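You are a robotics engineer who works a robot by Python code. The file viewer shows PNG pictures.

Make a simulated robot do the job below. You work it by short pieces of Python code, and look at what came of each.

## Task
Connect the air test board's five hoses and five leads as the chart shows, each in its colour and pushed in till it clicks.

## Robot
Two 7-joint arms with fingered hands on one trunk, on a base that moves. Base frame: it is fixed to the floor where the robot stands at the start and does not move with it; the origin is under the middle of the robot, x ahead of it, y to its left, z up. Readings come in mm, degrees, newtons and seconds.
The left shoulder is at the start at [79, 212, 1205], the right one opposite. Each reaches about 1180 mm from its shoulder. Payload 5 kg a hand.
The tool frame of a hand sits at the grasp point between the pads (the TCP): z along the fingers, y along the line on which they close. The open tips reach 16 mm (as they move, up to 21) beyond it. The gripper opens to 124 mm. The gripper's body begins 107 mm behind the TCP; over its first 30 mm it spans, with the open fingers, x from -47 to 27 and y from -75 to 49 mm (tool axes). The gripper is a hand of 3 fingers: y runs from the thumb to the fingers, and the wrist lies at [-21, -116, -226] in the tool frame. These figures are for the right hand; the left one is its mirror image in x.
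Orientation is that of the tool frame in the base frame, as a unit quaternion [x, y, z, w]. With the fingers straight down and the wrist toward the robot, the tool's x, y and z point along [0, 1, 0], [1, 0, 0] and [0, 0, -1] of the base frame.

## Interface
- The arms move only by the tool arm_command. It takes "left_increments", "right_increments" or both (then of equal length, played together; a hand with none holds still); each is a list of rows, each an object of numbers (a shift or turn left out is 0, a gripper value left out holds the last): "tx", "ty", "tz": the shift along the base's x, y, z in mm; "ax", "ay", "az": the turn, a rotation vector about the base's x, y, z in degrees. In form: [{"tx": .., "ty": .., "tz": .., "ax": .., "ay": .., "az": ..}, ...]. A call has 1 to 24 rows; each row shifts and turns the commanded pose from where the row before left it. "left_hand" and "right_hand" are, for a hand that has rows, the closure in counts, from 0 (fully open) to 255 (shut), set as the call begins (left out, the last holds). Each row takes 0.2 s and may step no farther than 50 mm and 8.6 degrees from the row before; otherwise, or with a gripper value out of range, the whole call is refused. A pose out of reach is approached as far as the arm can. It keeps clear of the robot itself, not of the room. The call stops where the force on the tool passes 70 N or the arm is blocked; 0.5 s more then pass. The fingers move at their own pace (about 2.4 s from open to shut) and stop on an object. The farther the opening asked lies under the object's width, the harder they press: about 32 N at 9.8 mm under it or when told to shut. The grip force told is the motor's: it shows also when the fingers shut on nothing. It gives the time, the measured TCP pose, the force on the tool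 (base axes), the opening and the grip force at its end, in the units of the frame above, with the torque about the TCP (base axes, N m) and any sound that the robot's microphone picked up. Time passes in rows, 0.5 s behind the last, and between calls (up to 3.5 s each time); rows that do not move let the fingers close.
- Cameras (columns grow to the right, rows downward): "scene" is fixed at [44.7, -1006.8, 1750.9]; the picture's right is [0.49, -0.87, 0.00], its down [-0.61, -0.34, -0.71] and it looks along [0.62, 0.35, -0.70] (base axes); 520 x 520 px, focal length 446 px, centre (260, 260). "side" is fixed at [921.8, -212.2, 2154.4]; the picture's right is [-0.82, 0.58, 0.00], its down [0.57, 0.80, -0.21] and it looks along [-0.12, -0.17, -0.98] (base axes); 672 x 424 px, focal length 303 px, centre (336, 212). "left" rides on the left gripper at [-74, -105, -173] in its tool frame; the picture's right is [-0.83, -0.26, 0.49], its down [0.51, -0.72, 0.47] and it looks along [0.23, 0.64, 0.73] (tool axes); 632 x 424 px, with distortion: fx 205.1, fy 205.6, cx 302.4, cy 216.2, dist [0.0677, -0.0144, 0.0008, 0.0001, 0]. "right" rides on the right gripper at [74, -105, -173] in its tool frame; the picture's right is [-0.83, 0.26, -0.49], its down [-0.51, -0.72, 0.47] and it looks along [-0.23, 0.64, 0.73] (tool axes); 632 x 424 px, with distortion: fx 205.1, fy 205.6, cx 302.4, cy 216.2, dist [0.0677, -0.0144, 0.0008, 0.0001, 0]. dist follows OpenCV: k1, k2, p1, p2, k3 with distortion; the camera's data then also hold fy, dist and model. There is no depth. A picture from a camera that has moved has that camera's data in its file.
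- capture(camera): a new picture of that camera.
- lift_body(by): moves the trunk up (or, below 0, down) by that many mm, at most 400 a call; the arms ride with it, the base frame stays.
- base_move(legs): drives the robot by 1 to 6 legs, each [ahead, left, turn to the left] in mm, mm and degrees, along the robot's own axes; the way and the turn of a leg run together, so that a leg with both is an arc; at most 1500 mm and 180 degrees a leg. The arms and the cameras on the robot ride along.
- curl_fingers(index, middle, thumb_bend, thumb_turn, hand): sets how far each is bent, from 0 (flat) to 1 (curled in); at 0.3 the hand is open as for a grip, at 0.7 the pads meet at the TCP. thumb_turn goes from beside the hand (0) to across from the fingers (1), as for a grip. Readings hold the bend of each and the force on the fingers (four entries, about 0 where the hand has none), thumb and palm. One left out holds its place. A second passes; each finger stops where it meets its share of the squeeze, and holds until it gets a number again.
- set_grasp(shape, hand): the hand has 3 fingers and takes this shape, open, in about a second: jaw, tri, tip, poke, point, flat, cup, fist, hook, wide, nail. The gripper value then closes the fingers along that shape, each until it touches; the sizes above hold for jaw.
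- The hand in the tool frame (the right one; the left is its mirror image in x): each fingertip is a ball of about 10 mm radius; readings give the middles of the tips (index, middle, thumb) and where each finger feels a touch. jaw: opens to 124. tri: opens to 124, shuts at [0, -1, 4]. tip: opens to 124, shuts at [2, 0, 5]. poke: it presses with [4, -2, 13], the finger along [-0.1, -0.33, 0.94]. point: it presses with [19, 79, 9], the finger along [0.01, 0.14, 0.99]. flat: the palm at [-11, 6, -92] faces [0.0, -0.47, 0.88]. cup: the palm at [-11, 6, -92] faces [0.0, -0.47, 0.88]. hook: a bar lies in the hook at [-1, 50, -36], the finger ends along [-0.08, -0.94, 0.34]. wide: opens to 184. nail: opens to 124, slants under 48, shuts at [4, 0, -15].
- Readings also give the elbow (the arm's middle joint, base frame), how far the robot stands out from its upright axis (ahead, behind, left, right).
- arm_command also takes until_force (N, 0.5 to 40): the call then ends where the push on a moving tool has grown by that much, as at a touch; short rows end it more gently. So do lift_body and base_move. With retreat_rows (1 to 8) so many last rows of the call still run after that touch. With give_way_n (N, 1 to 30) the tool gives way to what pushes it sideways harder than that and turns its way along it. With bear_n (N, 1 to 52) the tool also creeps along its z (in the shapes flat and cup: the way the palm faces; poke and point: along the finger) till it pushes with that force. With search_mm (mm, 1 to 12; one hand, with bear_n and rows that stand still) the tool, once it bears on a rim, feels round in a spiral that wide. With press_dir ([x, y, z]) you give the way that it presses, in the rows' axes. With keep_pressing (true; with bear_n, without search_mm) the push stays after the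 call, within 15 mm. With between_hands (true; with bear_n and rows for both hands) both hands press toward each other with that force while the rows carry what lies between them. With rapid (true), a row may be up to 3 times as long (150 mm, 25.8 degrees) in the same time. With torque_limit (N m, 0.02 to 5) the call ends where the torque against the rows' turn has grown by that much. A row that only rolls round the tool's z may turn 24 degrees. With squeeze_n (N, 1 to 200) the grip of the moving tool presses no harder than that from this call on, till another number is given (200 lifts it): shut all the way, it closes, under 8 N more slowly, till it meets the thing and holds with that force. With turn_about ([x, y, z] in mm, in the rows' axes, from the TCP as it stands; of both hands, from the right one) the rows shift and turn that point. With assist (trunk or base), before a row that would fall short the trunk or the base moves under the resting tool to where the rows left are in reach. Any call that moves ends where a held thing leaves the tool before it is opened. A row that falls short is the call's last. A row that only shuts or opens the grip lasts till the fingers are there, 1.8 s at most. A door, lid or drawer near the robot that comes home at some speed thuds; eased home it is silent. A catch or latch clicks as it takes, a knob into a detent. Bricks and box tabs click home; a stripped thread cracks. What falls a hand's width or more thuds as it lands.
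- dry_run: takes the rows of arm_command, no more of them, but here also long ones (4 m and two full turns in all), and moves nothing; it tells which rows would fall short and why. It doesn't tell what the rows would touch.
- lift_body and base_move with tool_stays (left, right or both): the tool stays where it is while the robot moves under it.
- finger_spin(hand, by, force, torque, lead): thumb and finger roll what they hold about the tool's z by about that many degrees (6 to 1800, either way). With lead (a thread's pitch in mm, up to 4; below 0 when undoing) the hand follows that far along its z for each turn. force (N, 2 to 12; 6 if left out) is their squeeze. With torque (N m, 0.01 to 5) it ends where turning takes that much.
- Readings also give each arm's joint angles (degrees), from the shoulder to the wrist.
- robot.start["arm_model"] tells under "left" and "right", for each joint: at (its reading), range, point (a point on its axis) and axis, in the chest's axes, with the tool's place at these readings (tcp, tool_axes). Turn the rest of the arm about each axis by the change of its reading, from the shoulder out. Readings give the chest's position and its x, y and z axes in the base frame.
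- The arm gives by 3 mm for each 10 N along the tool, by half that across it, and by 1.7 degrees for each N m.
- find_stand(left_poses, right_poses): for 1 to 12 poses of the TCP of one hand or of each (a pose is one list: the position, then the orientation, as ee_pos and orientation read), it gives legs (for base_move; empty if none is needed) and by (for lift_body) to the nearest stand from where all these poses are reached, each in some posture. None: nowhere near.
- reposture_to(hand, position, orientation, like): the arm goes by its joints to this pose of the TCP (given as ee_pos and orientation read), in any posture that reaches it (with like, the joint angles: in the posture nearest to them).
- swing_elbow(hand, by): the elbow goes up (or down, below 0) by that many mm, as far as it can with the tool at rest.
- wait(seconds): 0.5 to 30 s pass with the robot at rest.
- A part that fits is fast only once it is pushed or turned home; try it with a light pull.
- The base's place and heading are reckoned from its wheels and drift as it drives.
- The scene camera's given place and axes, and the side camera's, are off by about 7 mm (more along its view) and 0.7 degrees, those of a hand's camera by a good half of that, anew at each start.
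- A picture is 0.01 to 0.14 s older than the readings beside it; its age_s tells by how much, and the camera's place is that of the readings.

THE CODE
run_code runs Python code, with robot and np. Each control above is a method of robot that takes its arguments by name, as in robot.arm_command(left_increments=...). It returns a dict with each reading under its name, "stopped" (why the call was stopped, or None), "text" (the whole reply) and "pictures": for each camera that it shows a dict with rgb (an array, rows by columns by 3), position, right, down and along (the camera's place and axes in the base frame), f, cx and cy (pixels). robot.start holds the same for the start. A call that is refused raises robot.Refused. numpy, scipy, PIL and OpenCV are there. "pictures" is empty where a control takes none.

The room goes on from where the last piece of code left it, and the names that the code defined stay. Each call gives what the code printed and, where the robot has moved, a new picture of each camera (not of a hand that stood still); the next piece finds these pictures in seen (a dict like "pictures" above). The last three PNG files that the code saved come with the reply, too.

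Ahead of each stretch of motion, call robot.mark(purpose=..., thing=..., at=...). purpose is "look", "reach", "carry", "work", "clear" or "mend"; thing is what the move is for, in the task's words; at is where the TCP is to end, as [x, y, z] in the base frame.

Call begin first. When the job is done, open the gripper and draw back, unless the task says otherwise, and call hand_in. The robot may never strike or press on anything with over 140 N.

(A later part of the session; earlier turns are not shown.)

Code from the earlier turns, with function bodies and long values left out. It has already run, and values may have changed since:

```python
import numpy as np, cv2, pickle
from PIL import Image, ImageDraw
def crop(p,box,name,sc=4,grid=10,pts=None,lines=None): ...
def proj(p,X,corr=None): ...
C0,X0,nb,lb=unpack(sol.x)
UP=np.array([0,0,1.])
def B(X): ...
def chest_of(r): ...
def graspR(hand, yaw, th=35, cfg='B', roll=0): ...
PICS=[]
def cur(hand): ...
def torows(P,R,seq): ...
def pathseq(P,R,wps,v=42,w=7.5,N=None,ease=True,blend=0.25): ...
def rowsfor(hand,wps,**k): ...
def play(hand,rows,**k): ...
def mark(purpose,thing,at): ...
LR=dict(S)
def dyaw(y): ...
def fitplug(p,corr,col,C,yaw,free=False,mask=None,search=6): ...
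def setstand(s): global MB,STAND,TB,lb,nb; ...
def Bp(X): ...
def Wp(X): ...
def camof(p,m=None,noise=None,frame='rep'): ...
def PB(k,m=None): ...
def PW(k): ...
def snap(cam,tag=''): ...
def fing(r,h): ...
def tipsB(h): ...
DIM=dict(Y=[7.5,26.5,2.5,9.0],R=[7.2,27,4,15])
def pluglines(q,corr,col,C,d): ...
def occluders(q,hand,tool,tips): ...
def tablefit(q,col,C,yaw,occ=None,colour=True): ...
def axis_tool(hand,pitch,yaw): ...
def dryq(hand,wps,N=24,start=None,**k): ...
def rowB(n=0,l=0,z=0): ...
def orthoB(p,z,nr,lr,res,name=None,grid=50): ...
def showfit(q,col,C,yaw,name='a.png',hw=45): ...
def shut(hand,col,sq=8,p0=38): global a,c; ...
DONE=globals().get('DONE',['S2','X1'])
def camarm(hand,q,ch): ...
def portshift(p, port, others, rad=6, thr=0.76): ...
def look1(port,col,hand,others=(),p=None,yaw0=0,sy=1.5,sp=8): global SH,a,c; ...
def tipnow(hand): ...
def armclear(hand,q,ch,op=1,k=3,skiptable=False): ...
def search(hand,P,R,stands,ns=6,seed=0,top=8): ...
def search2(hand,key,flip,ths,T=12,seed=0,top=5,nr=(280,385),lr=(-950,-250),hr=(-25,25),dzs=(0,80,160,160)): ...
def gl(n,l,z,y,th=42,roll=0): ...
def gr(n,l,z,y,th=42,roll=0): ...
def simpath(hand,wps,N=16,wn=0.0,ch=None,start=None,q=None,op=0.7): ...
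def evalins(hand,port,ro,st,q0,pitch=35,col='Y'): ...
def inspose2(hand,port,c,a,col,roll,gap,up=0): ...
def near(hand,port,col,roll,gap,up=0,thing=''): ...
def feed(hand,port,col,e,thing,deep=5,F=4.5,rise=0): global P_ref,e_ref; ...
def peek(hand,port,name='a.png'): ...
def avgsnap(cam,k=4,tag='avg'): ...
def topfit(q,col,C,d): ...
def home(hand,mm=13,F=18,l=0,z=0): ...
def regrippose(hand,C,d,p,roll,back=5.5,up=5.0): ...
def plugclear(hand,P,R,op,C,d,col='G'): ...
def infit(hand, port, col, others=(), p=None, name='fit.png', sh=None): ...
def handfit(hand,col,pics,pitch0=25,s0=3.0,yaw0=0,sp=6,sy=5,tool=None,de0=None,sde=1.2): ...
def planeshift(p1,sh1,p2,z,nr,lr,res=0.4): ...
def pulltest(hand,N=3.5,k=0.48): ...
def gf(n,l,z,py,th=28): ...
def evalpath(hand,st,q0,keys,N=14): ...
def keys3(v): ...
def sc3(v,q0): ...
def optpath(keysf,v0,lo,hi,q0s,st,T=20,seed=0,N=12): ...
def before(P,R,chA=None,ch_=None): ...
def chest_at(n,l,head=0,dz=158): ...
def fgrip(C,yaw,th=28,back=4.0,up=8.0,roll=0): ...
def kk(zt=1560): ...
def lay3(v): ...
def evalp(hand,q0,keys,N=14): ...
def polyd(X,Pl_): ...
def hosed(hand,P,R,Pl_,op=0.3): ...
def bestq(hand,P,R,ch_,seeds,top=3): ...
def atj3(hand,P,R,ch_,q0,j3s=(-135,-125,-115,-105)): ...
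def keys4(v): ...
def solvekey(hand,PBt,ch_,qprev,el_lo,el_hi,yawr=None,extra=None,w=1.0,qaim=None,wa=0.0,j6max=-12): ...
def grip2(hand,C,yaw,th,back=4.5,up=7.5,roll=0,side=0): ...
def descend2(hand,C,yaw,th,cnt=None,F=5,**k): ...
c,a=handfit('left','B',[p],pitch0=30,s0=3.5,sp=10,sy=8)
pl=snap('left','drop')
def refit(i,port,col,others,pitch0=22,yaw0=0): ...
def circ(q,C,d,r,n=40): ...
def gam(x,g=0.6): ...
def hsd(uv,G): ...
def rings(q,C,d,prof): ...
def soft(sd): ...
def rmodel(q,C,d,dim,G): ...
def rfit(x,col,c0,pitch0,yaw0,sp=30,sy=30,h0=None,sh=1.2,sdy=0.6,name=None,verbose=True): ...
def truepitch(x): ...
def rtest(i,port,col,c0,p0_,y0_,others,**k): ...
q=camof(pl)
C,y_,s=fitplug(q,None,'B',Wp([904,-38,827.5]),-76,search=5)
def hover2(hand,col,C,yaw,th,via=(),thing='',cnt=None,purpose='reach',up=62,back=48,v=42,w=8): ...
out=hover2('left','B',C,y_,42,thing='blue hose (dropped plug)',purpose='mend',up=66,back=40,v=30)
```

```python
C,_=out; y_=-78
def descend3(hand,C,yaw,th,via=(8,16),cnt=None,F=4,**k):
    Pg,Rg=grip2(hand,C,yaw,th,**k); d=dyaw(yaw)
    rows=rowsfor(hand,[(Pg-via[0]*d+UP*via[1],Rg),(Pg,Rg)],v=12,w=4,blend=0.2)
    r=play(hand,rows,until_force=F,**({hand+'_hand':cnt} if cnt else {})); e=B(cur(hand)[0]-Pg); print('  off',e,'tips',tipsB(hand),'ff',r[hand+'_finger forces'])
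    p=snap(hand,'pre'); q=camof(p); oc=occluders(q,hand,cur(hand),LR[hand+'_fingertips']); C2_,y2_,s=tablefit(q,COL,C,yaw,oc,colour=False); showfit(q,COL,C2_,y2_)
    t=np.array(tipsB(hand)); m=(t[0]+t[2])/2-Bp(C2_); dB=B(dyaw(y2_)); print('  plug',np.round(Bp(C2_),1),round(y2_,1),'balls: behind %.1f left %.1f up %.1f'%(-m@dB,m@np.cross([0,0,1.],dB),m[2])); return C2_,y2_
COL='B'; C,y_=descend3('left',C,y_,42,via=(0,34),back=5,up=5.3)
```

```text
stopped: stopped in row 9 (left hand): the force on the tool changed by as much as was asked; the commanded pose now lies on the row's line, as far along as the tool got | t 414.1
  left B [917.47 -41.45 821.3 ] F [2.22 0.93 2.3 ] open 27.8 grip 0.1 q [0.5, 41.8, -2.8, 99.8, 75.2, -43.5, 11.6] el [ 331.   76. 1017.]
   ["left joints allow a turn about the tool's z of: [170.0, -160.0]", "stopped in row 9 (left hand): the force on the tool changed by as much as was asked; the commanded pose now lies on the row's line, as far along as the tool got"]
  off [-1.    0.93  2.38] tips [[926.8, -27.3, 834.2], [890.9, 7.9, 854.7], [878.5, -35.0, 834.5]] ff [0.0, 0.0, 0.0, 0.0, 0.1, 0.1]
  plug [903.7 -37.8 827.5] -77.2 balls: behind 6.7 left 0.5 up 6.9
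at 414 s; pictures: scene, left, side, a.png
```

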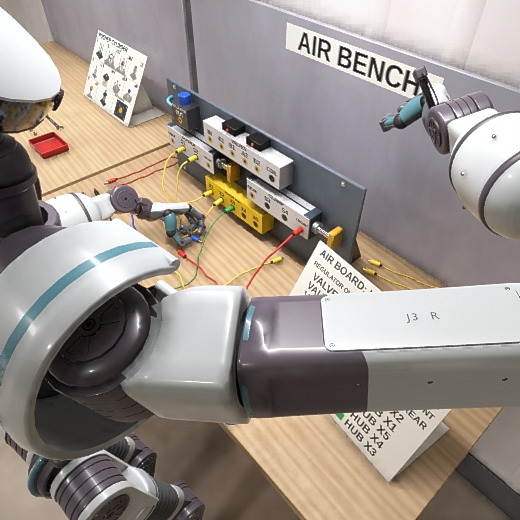

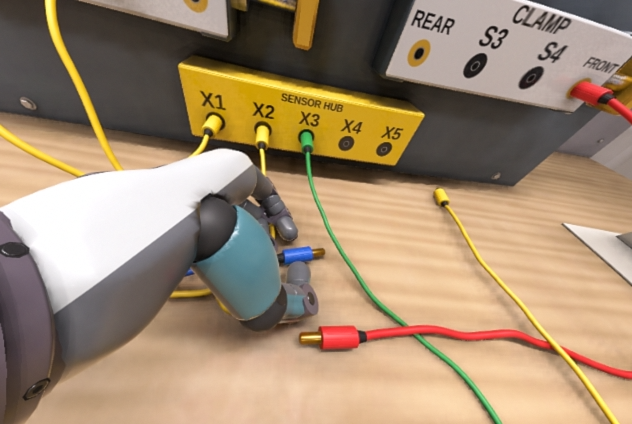

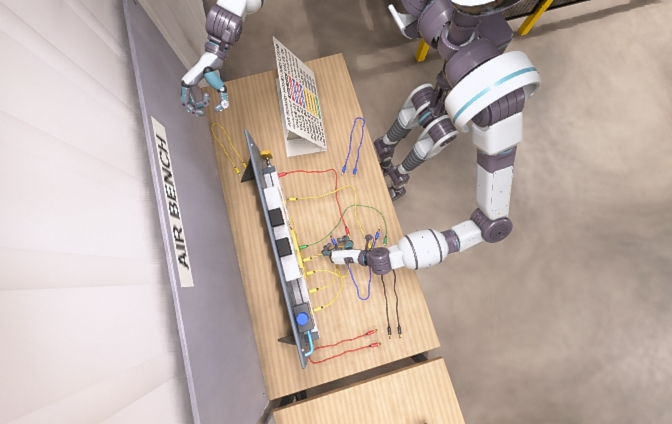

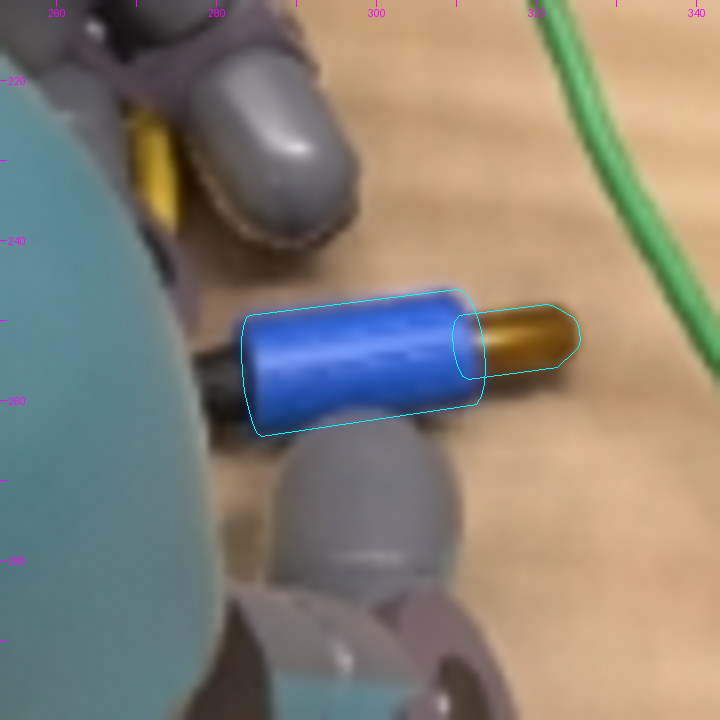

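```python
d=B(dyaw(y_)); r=play('left',[rowB(0.7*d[0],0.7*d[1],-0.9)]*2,until_force=4); print(tipsB('left'),r['left_finger forces'])
shut('left','B',11,42); YS=np.degrees(np.arcsin(a[1]))
```

```text
stopped: None | t 414.8
  left B [918.44 -42.91 821.9 ] F [2.6  0.75 3.3 ] open 27.1 grip 0.1 q [0.6, 41.7, -2.9, 99.6, 75.3, -43.6, 11.6] el [ 329.   77. 1016.]
   ["left joints allow a turn about the tool's z of: [170.0, -160.0]"]
[[927.9, -28.8, 834.7], [892.1, 6.6, 855.3], [880.8, -37.4, 835.7]] [0.1, 0.0, 0.0, 0.1, 0.0, 0.1]
stopped: None | t 416.5
  left B [918.09 -43.99 820.5 ] F [-0.13  0.06  2.5 ] open 4.2 grip 10.8 q [0.6, 41.7, -2.9, 99.7, 75.3, -43.6, 11.8] el [ 329.   77. 1016.]
   ['left_mean force: [1.79, 0.27, 3.07]', 'left_touch: [[-2.4, 5.7, -5.9], -, [-2.7, -9.1, -8.1]]', 'right_mean force: [-0.04, -0.03, 0.19]', "left joints allow a turn about the tool's z of: [170.0, -160.0]"]
  tips [[-6.2, 11.3, -12.4], [12.8, -3.4, -62.4], [-3.2, -16.9, -15.8]] ff [11.3, 0.1, 0.1, 0.0, 10.9, 0.0] bend [0.74, 0.96, 0.5, 1.0] mom [ 0.04 -0.    0.03]
  tips [[915.9, -35.1, 833.9], [891.6, 8.4, 858.3], [887.4, -36.6, 834.4]] touch [[910.7, -37.7, 826.5], None, [896.0, -39.6, 828.3]]
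in hand: centre [-4.54 -3.21 -5.53] pitch 41.5 yaw -3.8 along 5.6 dy -0.04 h 6.5 (prior 6.8) score 268
at 417 s; pictures: scene, left, side, fit.png
```

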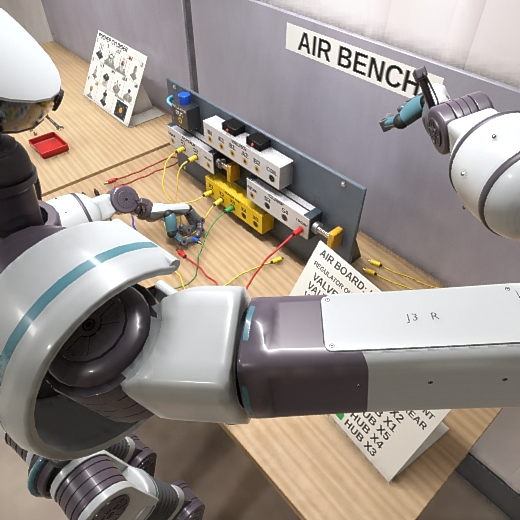

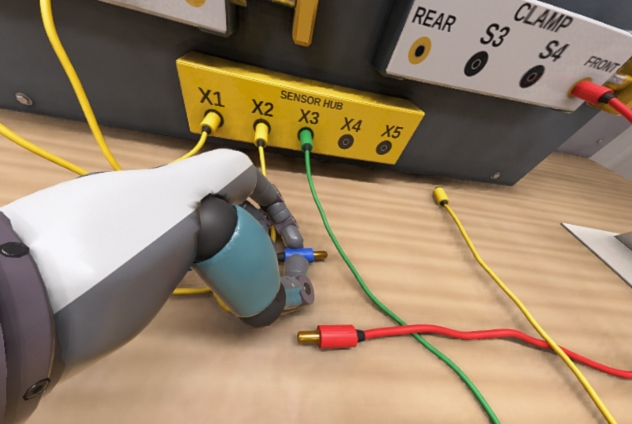

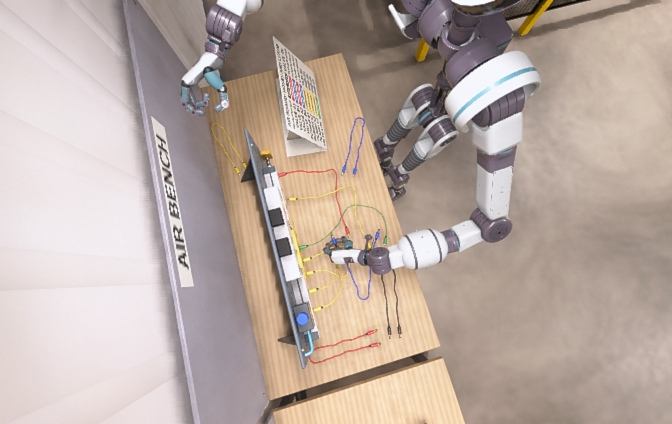

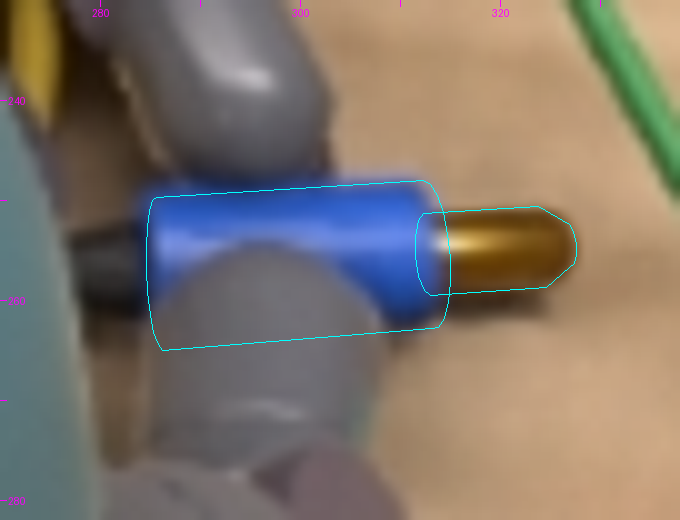

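```python
P,R=cur('left'); a_est=axis_tool('left',30,YS)
Pi,Ri=inspose2('left','PF',c,a_est,'B',5,28,up=6)
wps=[(P+UP*22,R),gl(906,-28,900,-70,52),gl(920,20,965,-36,57),gl(960,60,982,-8,48),(Pi,Ri)]
print(dryq('left',wps)); o=simpath('left',wps,N=14,op=0.1)
mark('carry','blue hose to PUSHER FRONT',Pi)
rows=[rowB(0,0,3),rowB(0,0,6)]+torows(P+UP*9,R,pathseq(P+UP*9,R,wps,v=20,w=6)); print(len(rows))
r=play('left',rows,left_hand=255,squeeze_n=24); fing(r,'left')
a=a_est; e=look1('PF','B','left',('PR','IN','A1','OUT'),p=avgsnap('left',3,'PF'),yaw0=YS,sy=1.0,sp=14)
pd_=snap('side','s'); orthoB(pd_,825,(600,1150),(-200,500),0.7,'a.png',50)
```

```text
every row is in reach
  worst ((52, 'pusher', 'index'), array([993.,  73., 971.]), array([ 20.,   5.,  13., 114., -20., -86.,  80.]), np.float64(0.0), array([ 498., -166.,  917.]))
  end ((52, 'pusher', 'index'), array([993.,  73., 971.]), array([ 20.,   5.,  13., 114., -20., -86.,  80.]), np.float64(0.0), array([ 498., -166.,  917.])) max err 0.0
21
stopped: None | t 421.7
  left B [1005.28   69.93  971.6 ] F [0.95 0.03 0.  ] open 1.8 grip 10.9 q [18.5, 13.7, 6.6, 113.5, -14.6, -89.1, 89.0] el [ 488. -104.  926.]
   ['left_touch: [[-2.4, 4.7, -6.6], -, [-0.7, -9.0, -6.6]]', "left joints allow a turn about the tool's z of: [120.0, -200.0]"]
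  tips [[-6.2, 11.3, -12.4], [11.6, -3.3, -71.5], [-2.4, -17.2, -16.3]] ff [17.1, 0.0, 0.0, 0.1, 16.1, 0.0] bend [0.74, 1.0, 0.5, 1.0] mom [ 0.01 -0.02 -0.03]
in hand: centre [-3.69 -3.39 -6.01] pitch 32.3 yaw -4.2 along 3.9 dy -0.15 h 7.4 (prior 6.8) score 320
  board shift [ 0.13 -0.24  0.36] {'PF': [-0.0, 0.1], 'PR': [-0.0, 0.3], 'IN': [0.0, -0.3], 'A1': [0.1, -0.2]}
  touch mid [-1.55 -2.15 -6.6 ] tip - port [-29.24  -0.09  -1.02] aim left -0.9 up 3.7 ray [ 0.3   0.41 -0.86]
at 422 s; pictures: scene, left, side, fit.png, a.png
```

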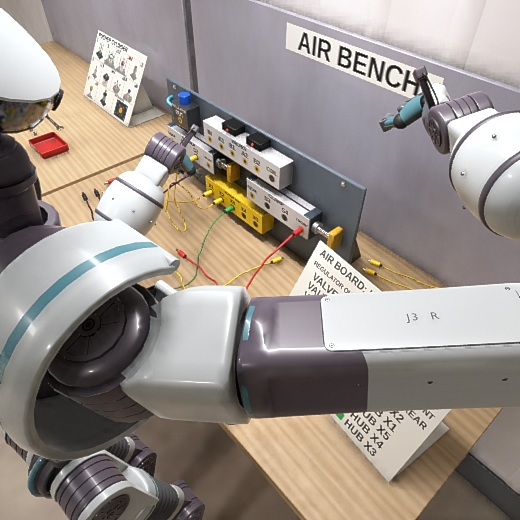

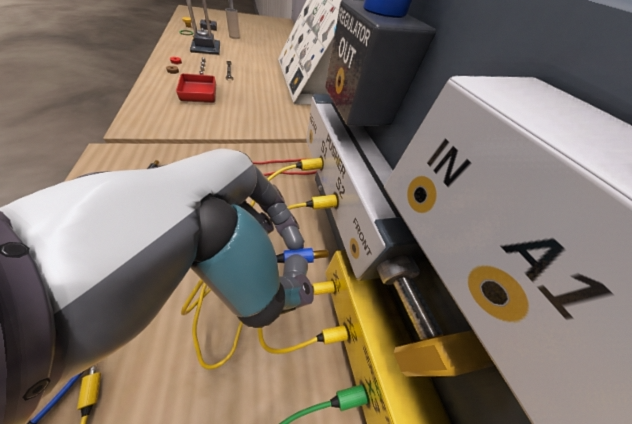

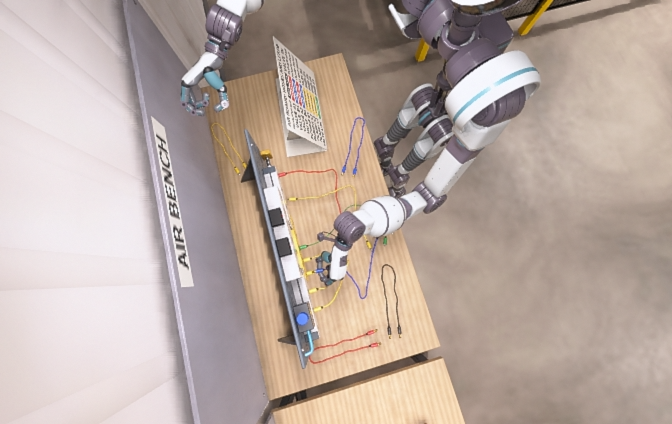

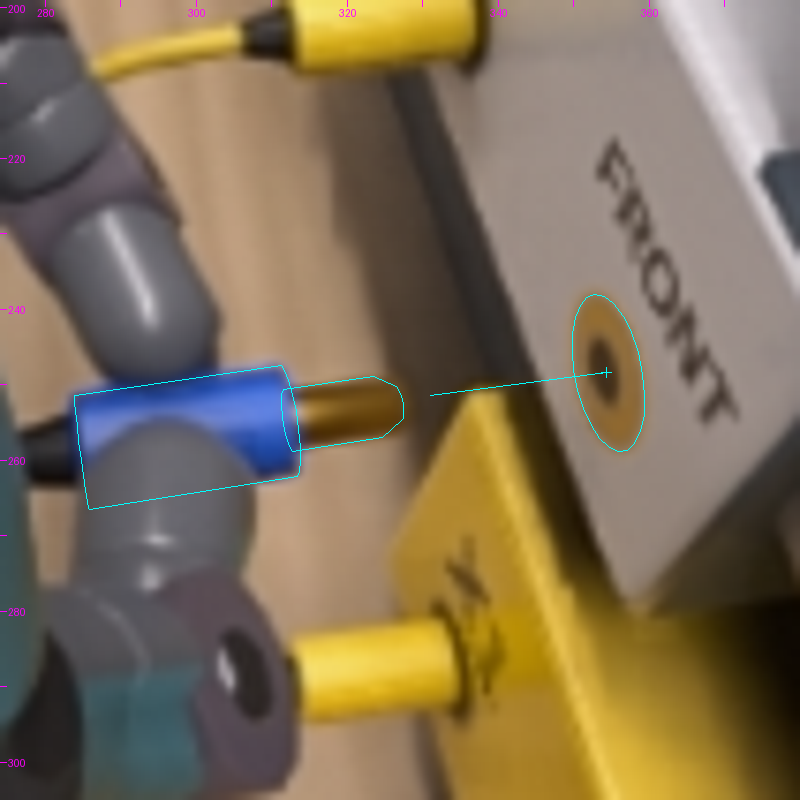

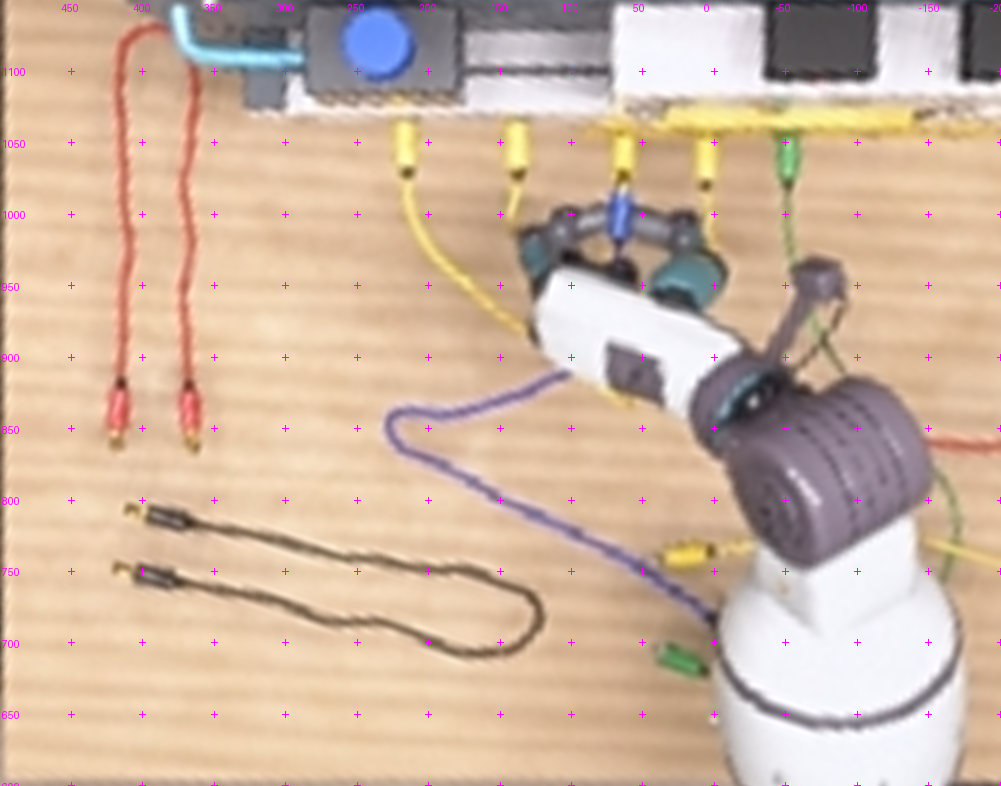

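```python
r=near('left','PF','B',5,6,up=1.5,thing='blue hose into PUSHER FRONT')
e=look1('PF','B','left',('PR','IN','A1','OUT'),p=avgsnap('left',3,'PF'),yaw0=YS,sy=1.0,sp=14)
```

```text
stopped: None | t 423.3
  left B [1027.79   70.48  971.8 ] F [ 0.48 -0.14  0.2 ] open 1.9 grip 10.9 q [22.4, 13.2, 5.2, 109.8, -16.2, -91.1, 88.6] el [ 517. -100.  935.]
   ['left_touch: [[-1.3, 5.4, -6.4], -, [-0.2, -8.1, -7.2]]', "left joints allow a turn about the tool's z of: [110.0, -190.0]"]
in hand: centre [-3.68 -3.77 -5.96] pitch 30.7 yaw -5.4 along 3.8 dy -0.47 h 7.5 (prior 6.8) score 275
  board shift [-0.14  0.55 -1.24] {'PF': [0.0, 0.0], 'PR': [-0.2, 1.2], 'IN': [-0.3, -0.2], 'A1': [0.2, -0.1], 'OUT': [-0.3, 0.4]}
  touch mid [-0.75 -1.35 -6.8 ] tip - port [-6.09 -0.72  0.63] aim left -1.0 up 3.4 ray [ 0.26  0.41 -0.87]
at 423 s; pictures: scene, left, side, fit.png
```

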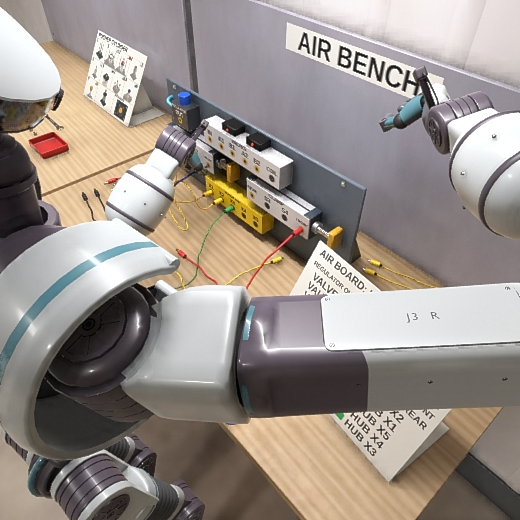

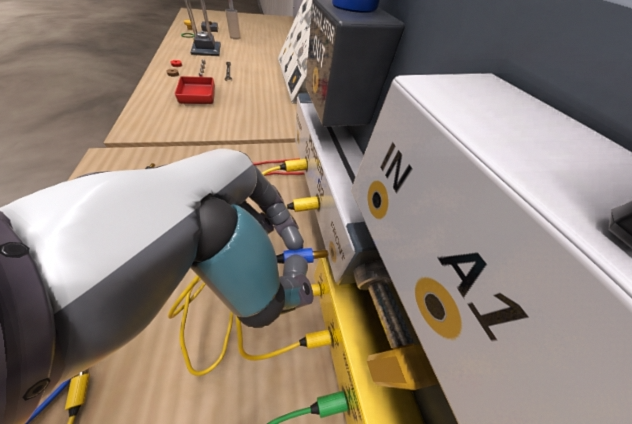

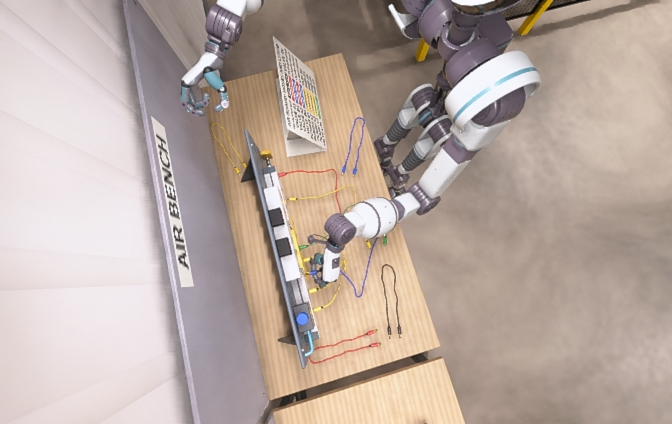

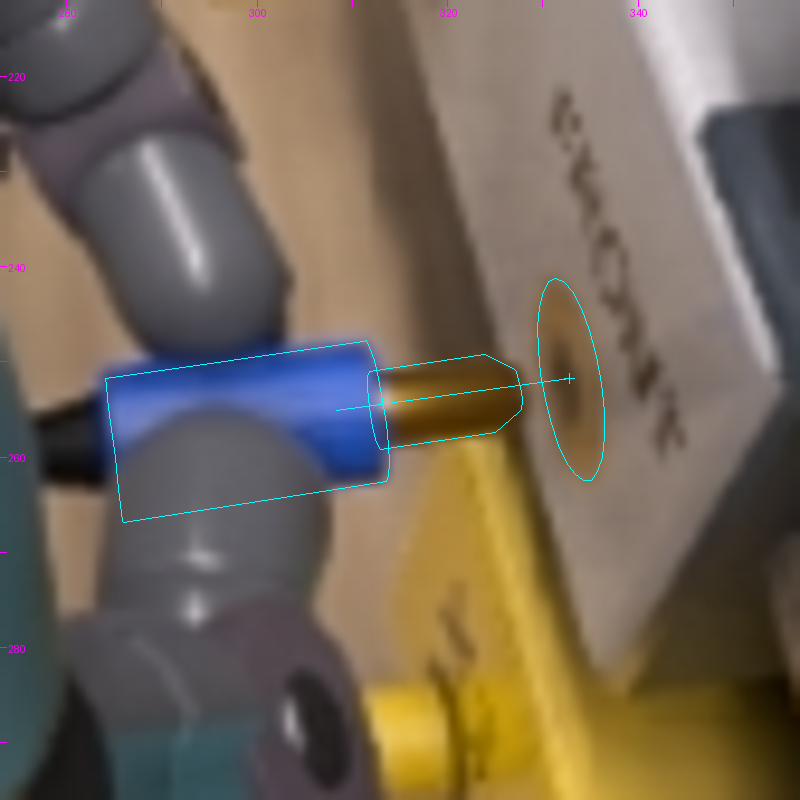

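```python
e2=e+np.array([0,-0.1,0.3])
r=feed('left','PF','B',e2,'blue hose into PUSHER FRONT',deep=9,F=3.5,rise=0.8); fing(r,'left'); peek('left','PF')
```

```text
stopped: stopped in row 6 (left hand): the force on the tool changed by as much as was asked; the commanded pose now lies on the row's line, as far along as the tool got | t 425.1
  left B [1033.04   71.57  971.6 ] F [ 0.01 -0.32 -0.7 ] open 2.3 grip 18.1 q [22.8, 13.6, 4.8, 109.0, -16.0, -90.9, 89.1] el [519. -99. 936.]
   ['left_touch: [[-0.2, 4.4, -5.9], -, [0.3, -10.1, -7.6]]', "left joints allow a turn about the tool's z of: [110.0, -190.0]", "stopped in row 6 (left hand): the force on the tool changed by as much as was asked; the commanded pose now lies on the row's line, as far along as the tool got"]
  tip at [-0.84  0.27  0.73]
  tips [[-6.2, 11.3, -12.4], [11.9, -3.3, -70.9], [-1.4, -16.9, -16.7]] ff [18.6, 0.1, 0.0, 0.0, 18.1, 0.1] bend [0.74, 1.0, 0.5, 1.0] mom [-0.01 -0.06 -0.04]
at 425 s; pictures: scene, left, side, a.png
```

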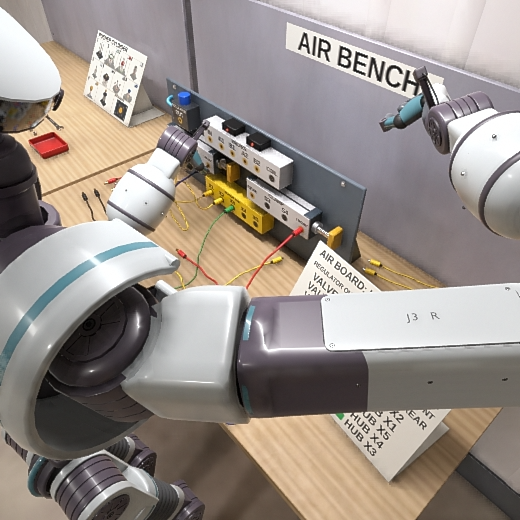

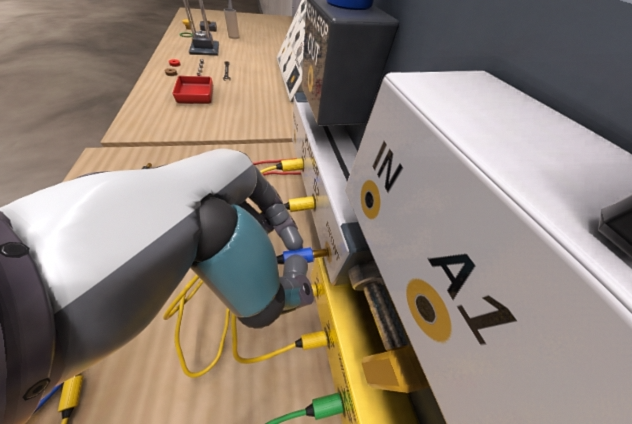

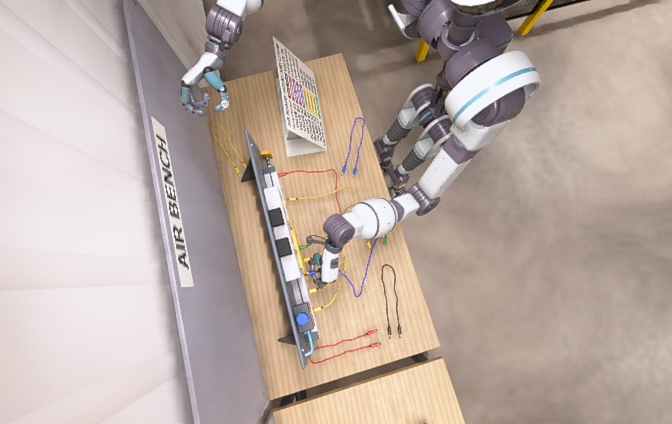

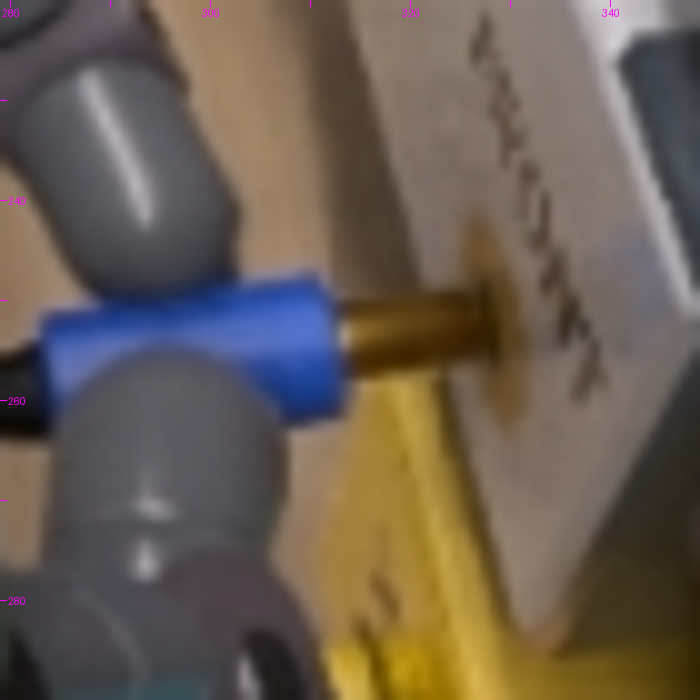

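```python
pa=avgsnap('left',8,'PFin'); pb=PICS[[i for i,x in enumerate(PICS) if x.get('tag')=='PF'][-1]]
e=look1('PF','B','left',('PR','IN','A1','OUT'),p=pa,yaw0=YS,sy=1.0,sp=14)
q=camof(pa); X=PW('PF')+SH
ims=[np.array(crop(gam(camof(pb),0.7),(306,238,344,268),None,18,grid=1000)),np.array(crop(gam(q,0.7),(302,238,340,268),None,18,grid=1000))]
ims2=[np.array(crop(gam(q,0.7),(302,238,340,268),None,18,grid=1000,lines=[circ(q,X,nb,10.5),circ(q,X,nb,4.3),proj(q,np.array([X,X+8*UP])),proj(q,np.array([X,X+8*lb]))]))]
x=PICS[166]; ims2.append(np.array(crop(gam(camof(x),0.7),(300,236,338,266),None,18,grid=1000)))
Image.fromarray(np.vstack([np.hstack(ims),np.hstack(ims2)])).save('a.png')
```

```text
in hand: centre [-3.3  -3.35 -6.16] pitch 30.1 yaw -4.2 along 3.8 dy -0.28 h 7.5 (prior 6.8) score 243
  board shift [-0.06  1.17 -0.07] {'IN': [-0.1, -0.1], 'A1': [0.1, -0.1], 'OUT': [-0.1, 0.3]}
  touch mid [ 0.05 -2.85 -6.75] tip - port [-1.4   0.68 -0.57] aim left 0.2 up 3.9 ray [ 0.26  0.41 -0.87]
at 425 s; pictures: fit.png, a.png
```

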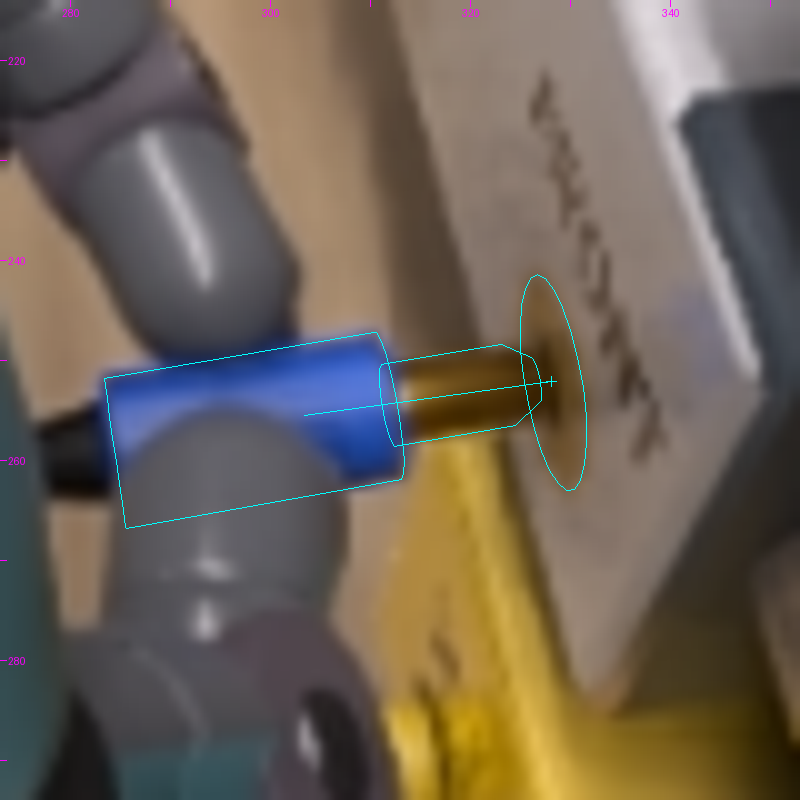

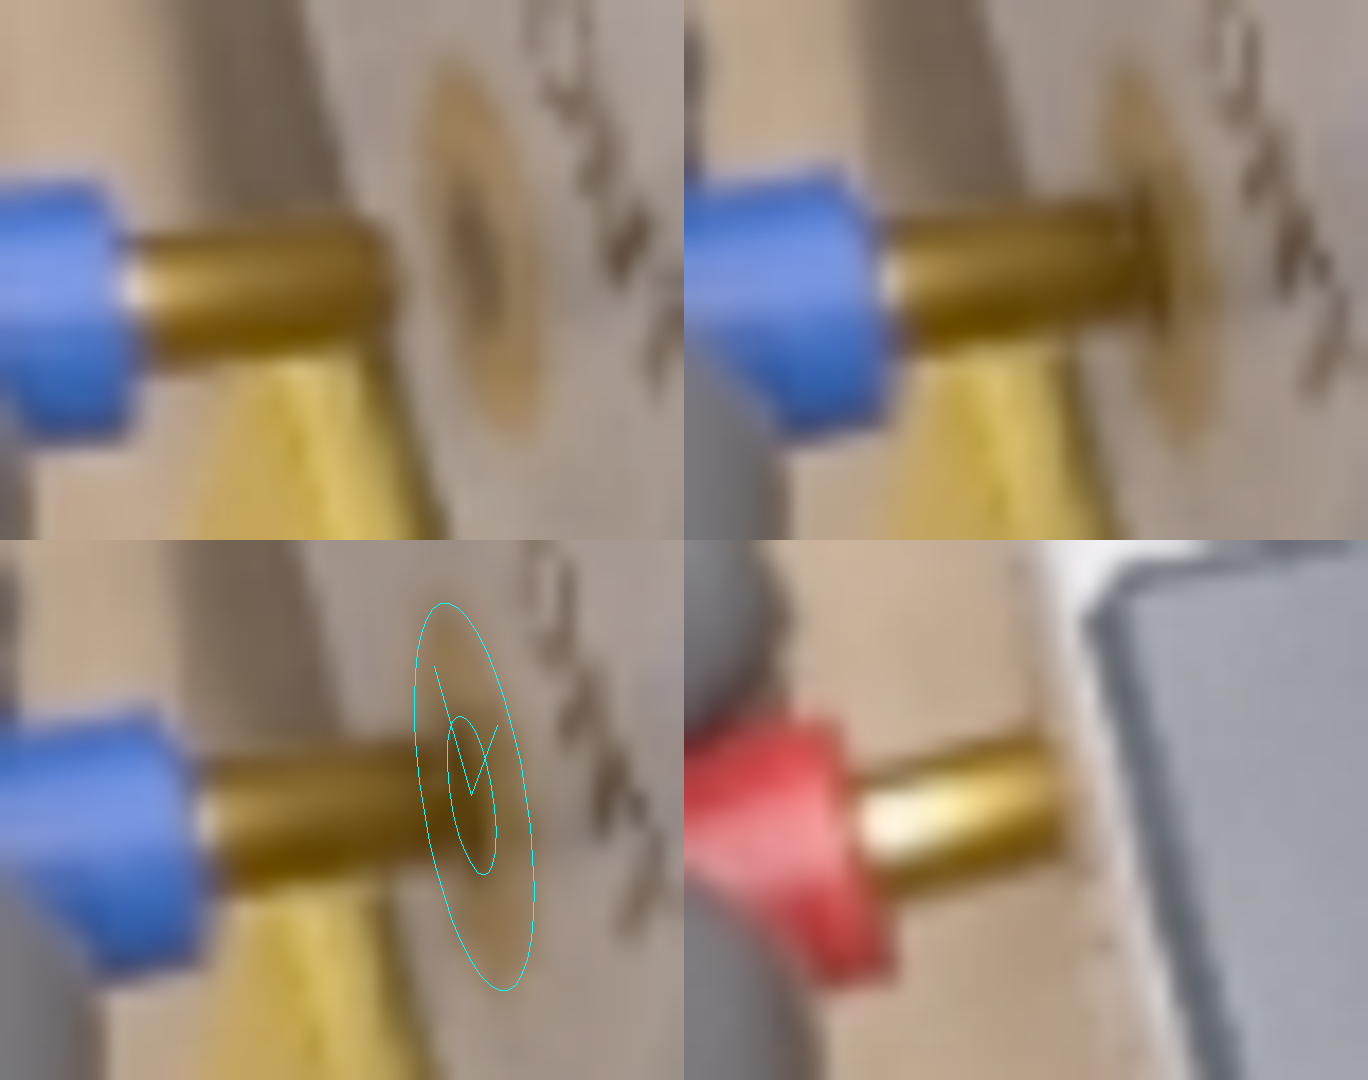

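```python
P_ref,e_ref=cur('left')[0].copy(),np.array(e)
r=play('left',[rowB(0.7),rowB(0.7)]+[rowB(0)]*4); print(tipnow('left'),'mean',B(r['left_mean force'])); fing(r,'left')
pc=avgsnap('left',8,'PFin'); e=look1('PF','B','left',('PR','IN','A1','OUT'),p=pc,yaw0=YS,sy=1.0,sp=14)
Image.fromarray(np.hstack([np.array(crop(gam(camof(x),0.7),(302,238,340,268),None,18,grid=1000)) for x in (pa,pc)])).save('a.png')
```

```text
stopped: None | t 426.7
  left B [1035.87   70.27  971.1 ] F [-1.33 -1.02 -0.8 ] open 2.7 grip 14.5 q [23.0, 13.5, 4.7, 108.8, -16.1, -90.8, 89.1] el [ 521. -100.  936.]
   ['left_mean force: [-1.97, 0.59, 0.21]', 'left_touch: [[0.0, 4.4, -5.7], -, [0.5, -8.2, -7.4]]', 'right_mean force: [-0.13, 0.28, -0.25]', "left joints allow a turn about the tool's z of: [110.0, -190.0]"]
[ 1.43 -0.62 -1.07] mean [-2.05 -0.13  0.21]
  tips [[-6.2, 11.3, -12.4], [11.5, -2.2, -72.6], [-1.4, -16.9, -16.7]] ff [12.4, 0.0, 0.1, 0.0, 13.0, 0.0] bend [0.74, 1.0, 0.5, 1.0] mom [ 0.01 -0.02 -0.04]
in hand: centre [-3.19 -3.41 -6.23] pitch 21.4 yaw -4.4 along 2.5 dy -0.42 h 8.0 (prior 6.8) score 291
  board shift [ 0.99  0.62 -0.58] {'IN': [-0.1, -0.0], 'A1': [0.1, -0.1], 'OUT': [0.1, 0.3]}
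  touch mid [ 0.25 -1.9  -6.55] tip - port [-0.36  0.13  3.66] aim left 0.7 up 12.4 ray [ 0.26  0.42 -0.87]
at 427 s; pictures: scene, side, fit.png, a.png
```

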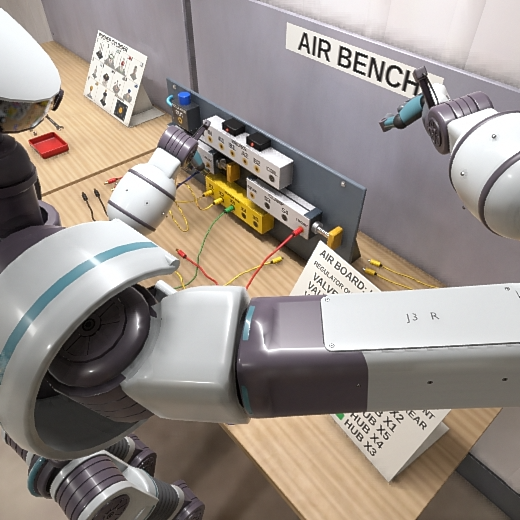

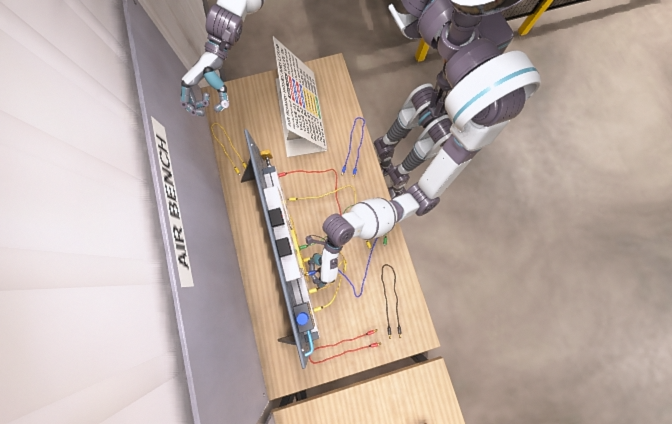

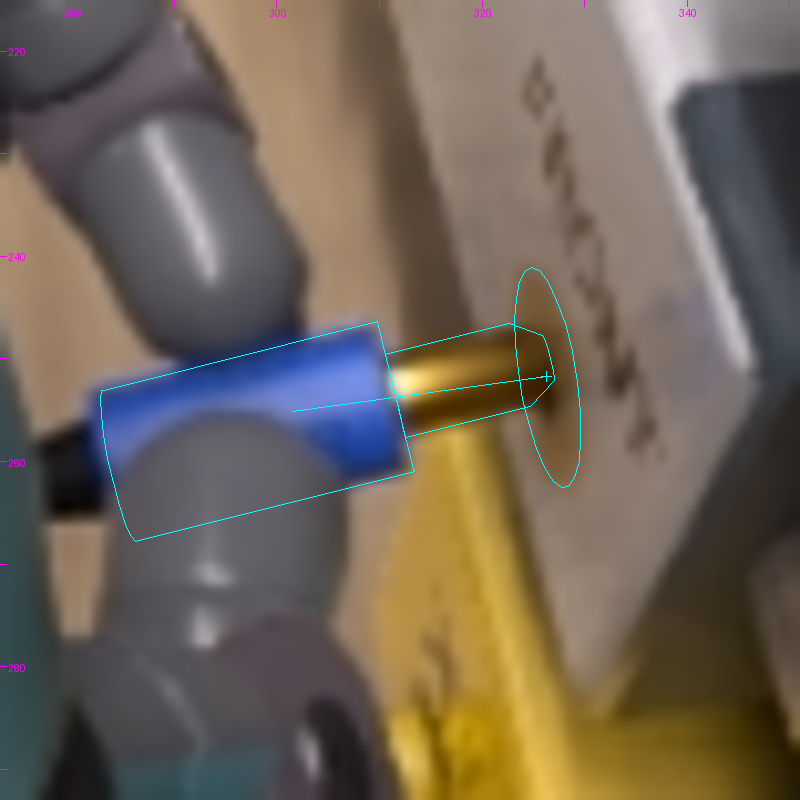

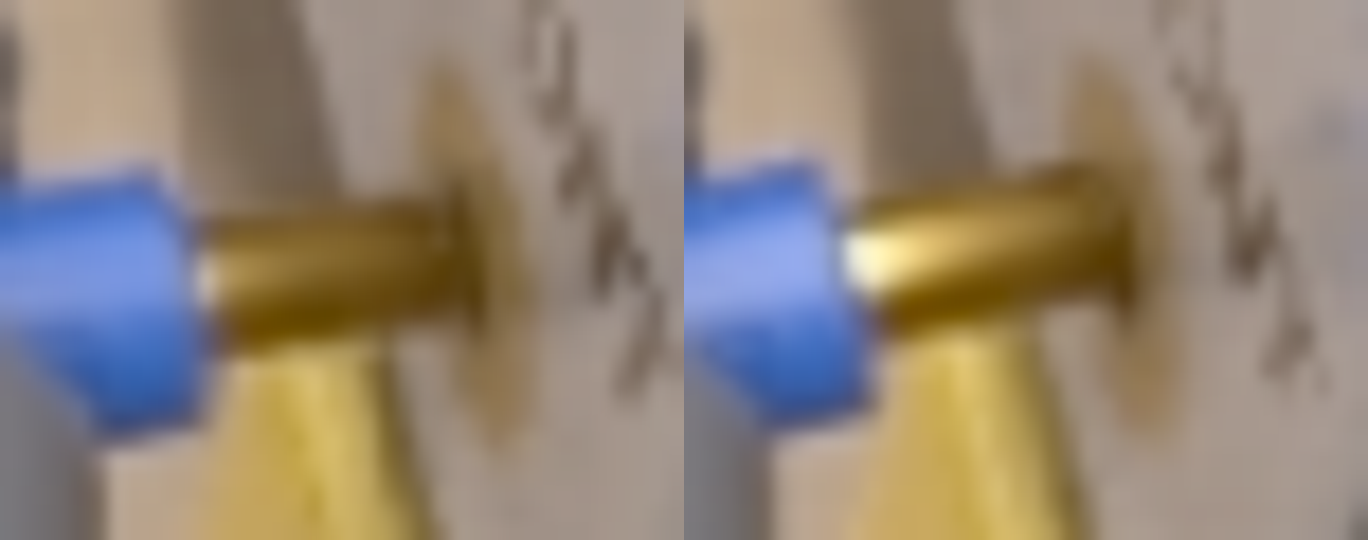

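```python
def bigavg(cam,k=16):
    return avgsnap(cam,k,'big')
pS=bigavg('side'); 
im=orthoB(pS,981,(980,1070),(30,240),0.2,None,10000); A=np.array(im).astype(float)
def lat(A,l0,n0,n1,fn,hw=14,res=0.2,top=1070,left=240):
    rows_=slice(int((top-n1)/res),int((top-n0)/res)); cols=slice(int((left-l0-hw)/res),int((left-l0+hw)/res))
    pr=fn(A[rows_,cols]).mean(0); ls=left-np.arange(cols.start,cols.stop)*res; pr=pr-np.linspace(pr[:10].mean(),pr[-10:].mean(),len(pr)); w=np.clip(pr-0.25*pr.max(),0,None); return round((w*ls).sum()/w.sum(),2)
yel=lambda x:(x[...,0]+x[...,1])/2-x[...,2]; blu=lambda x:x[...,2]-x[...,0]
print('S1',lat(A,205,1024,1044,yel),'S2',lat(A,135,1024,1044,yel),'blue',[lat(A,70,n_,n_+8,blu) for n_ in (1004,1012,1020,1026)])
d=ImageDraw.Draw(im)
for k in ('S1','S2','PF'): x=(240-PB(k)[1])/0.2; d.line([(x,0),(x,450)],fill=(0,255,255))
im.save('a.png'); print([PB(k) for k in ('S1','S2','PF')])
P,R=cur('left'); print('fit centre',Bp(P+R@c)-B(SH))
pC=bigavg('scene'); u=proj(camof(pC),PW('PF')); crop(pC,(u[0]-25,u[1]-25,u[0]+25,u[1]+25),'b.png',14,pts=[u])
```

```text
S1 203.49 S2 134.93 blue [np.float64(70.84), np.float64(71.24), np.float64(70.76), np.float64(70.41)]
[array([1050. ,  205. ,  981.4]), array([1050.  ,  135.11,  981.4 ]), array([1050.  ,   70.03,  981.4 ])]
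fit centre [1021.81   69.81  978.92]
at 427 s; pictures: a.png, b.png
```

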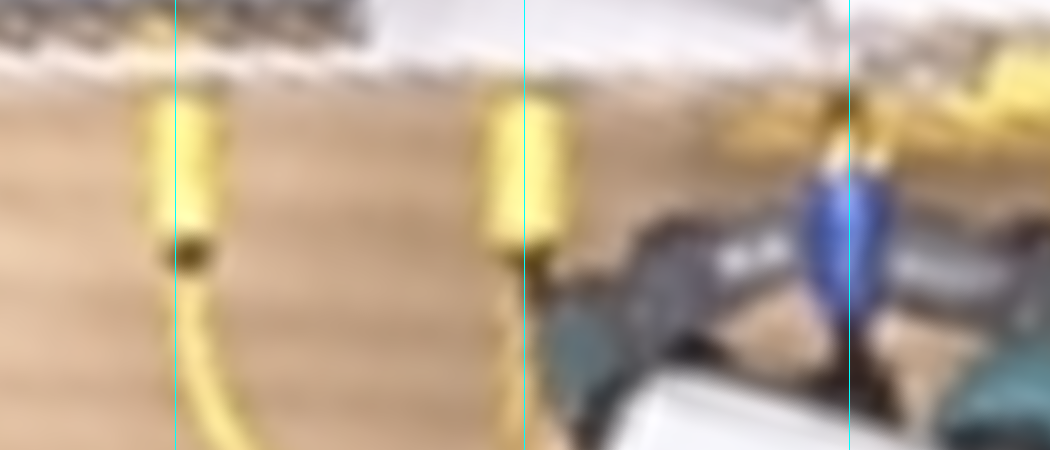

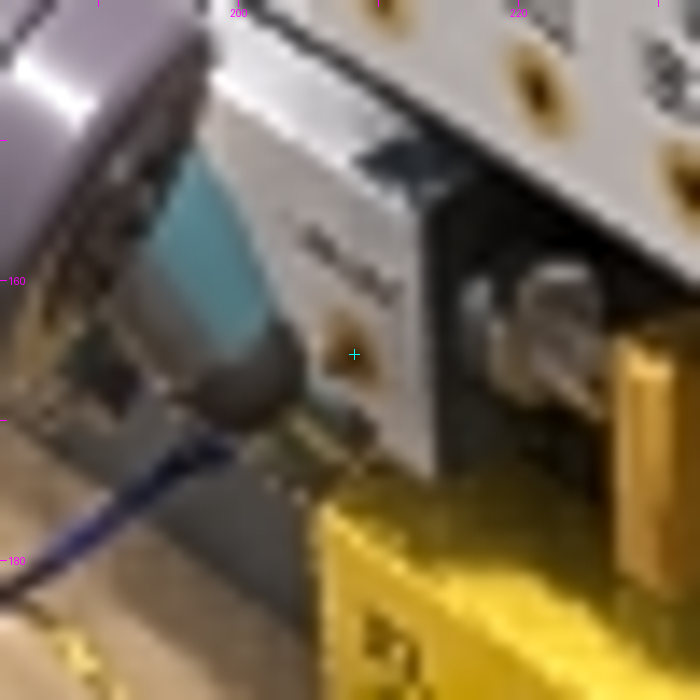

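```python
ids=[i for i,x in enumerate(PICS) if x['cam']=='scene']; print([(i,PICS[i]['tag']) for i in ids[-8:]])
ref=PICS[[i for i in ids if PICS[i]['tag']=='s'][-1]]; q=camof(pC); u=proj(q,PW('PF')); box=(int(u[0])-9,int(u[1])-8,int(u[0])+8,int(u[1])+9)
P,R=cur('left'); C=P+R@c-SH; d=R@a
def nn(x): return np.array(Image.fromarray(x['rgb'][box[1]:box[3],box[0]:box[2]]).resize((510,510),Image.NEAREST))
A1=np.array(crop(camof(ref),box,None,30,grid=1000,lines=[circ(q,PW('PF'),nb,10.5),circ(q,PW('PF'),nb,4.3)])); A2=np.array(crop(q,box,None,30,grid=1000,lines=pluglines(q,None,'B',C,d)+[circ(q,PW('PF'),nb,10.5)]))
A3=np.array(crop(q,box,None,30,grid=1000))
df=dict(q); df['rgb']=np.clip(128+2*(pC['rgb'].astype(int)-ref['rgb']),0,255).astype(np.uint8); A4=np.array(crop(df,box,None,30,grid=1000,lines=pluglines(q,None,'B',C,d)))
Image.fromarray(np.vstack([np.hstack([A1,A2]),np.hstack([A3,A4])])).save('a.png')
print('px per mm: n',proj(q,PW('PF')+nb)-u,'l',proj(q,PW('PF')+lb)-u,'z',proj(q,PW('PF')+UP)-u)
```

```text
[(170, 'afterCF'), (179, 's'), (185, 's'), (187, 's'), (194, 's'), (197, 's'), (209, 's'), (225, 'big')]
px per mm: n [ 0.25 -0.11] l [-0.19 -0.13] z [-0.02 -0.27]
at 427 s; pictures: a.png
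```

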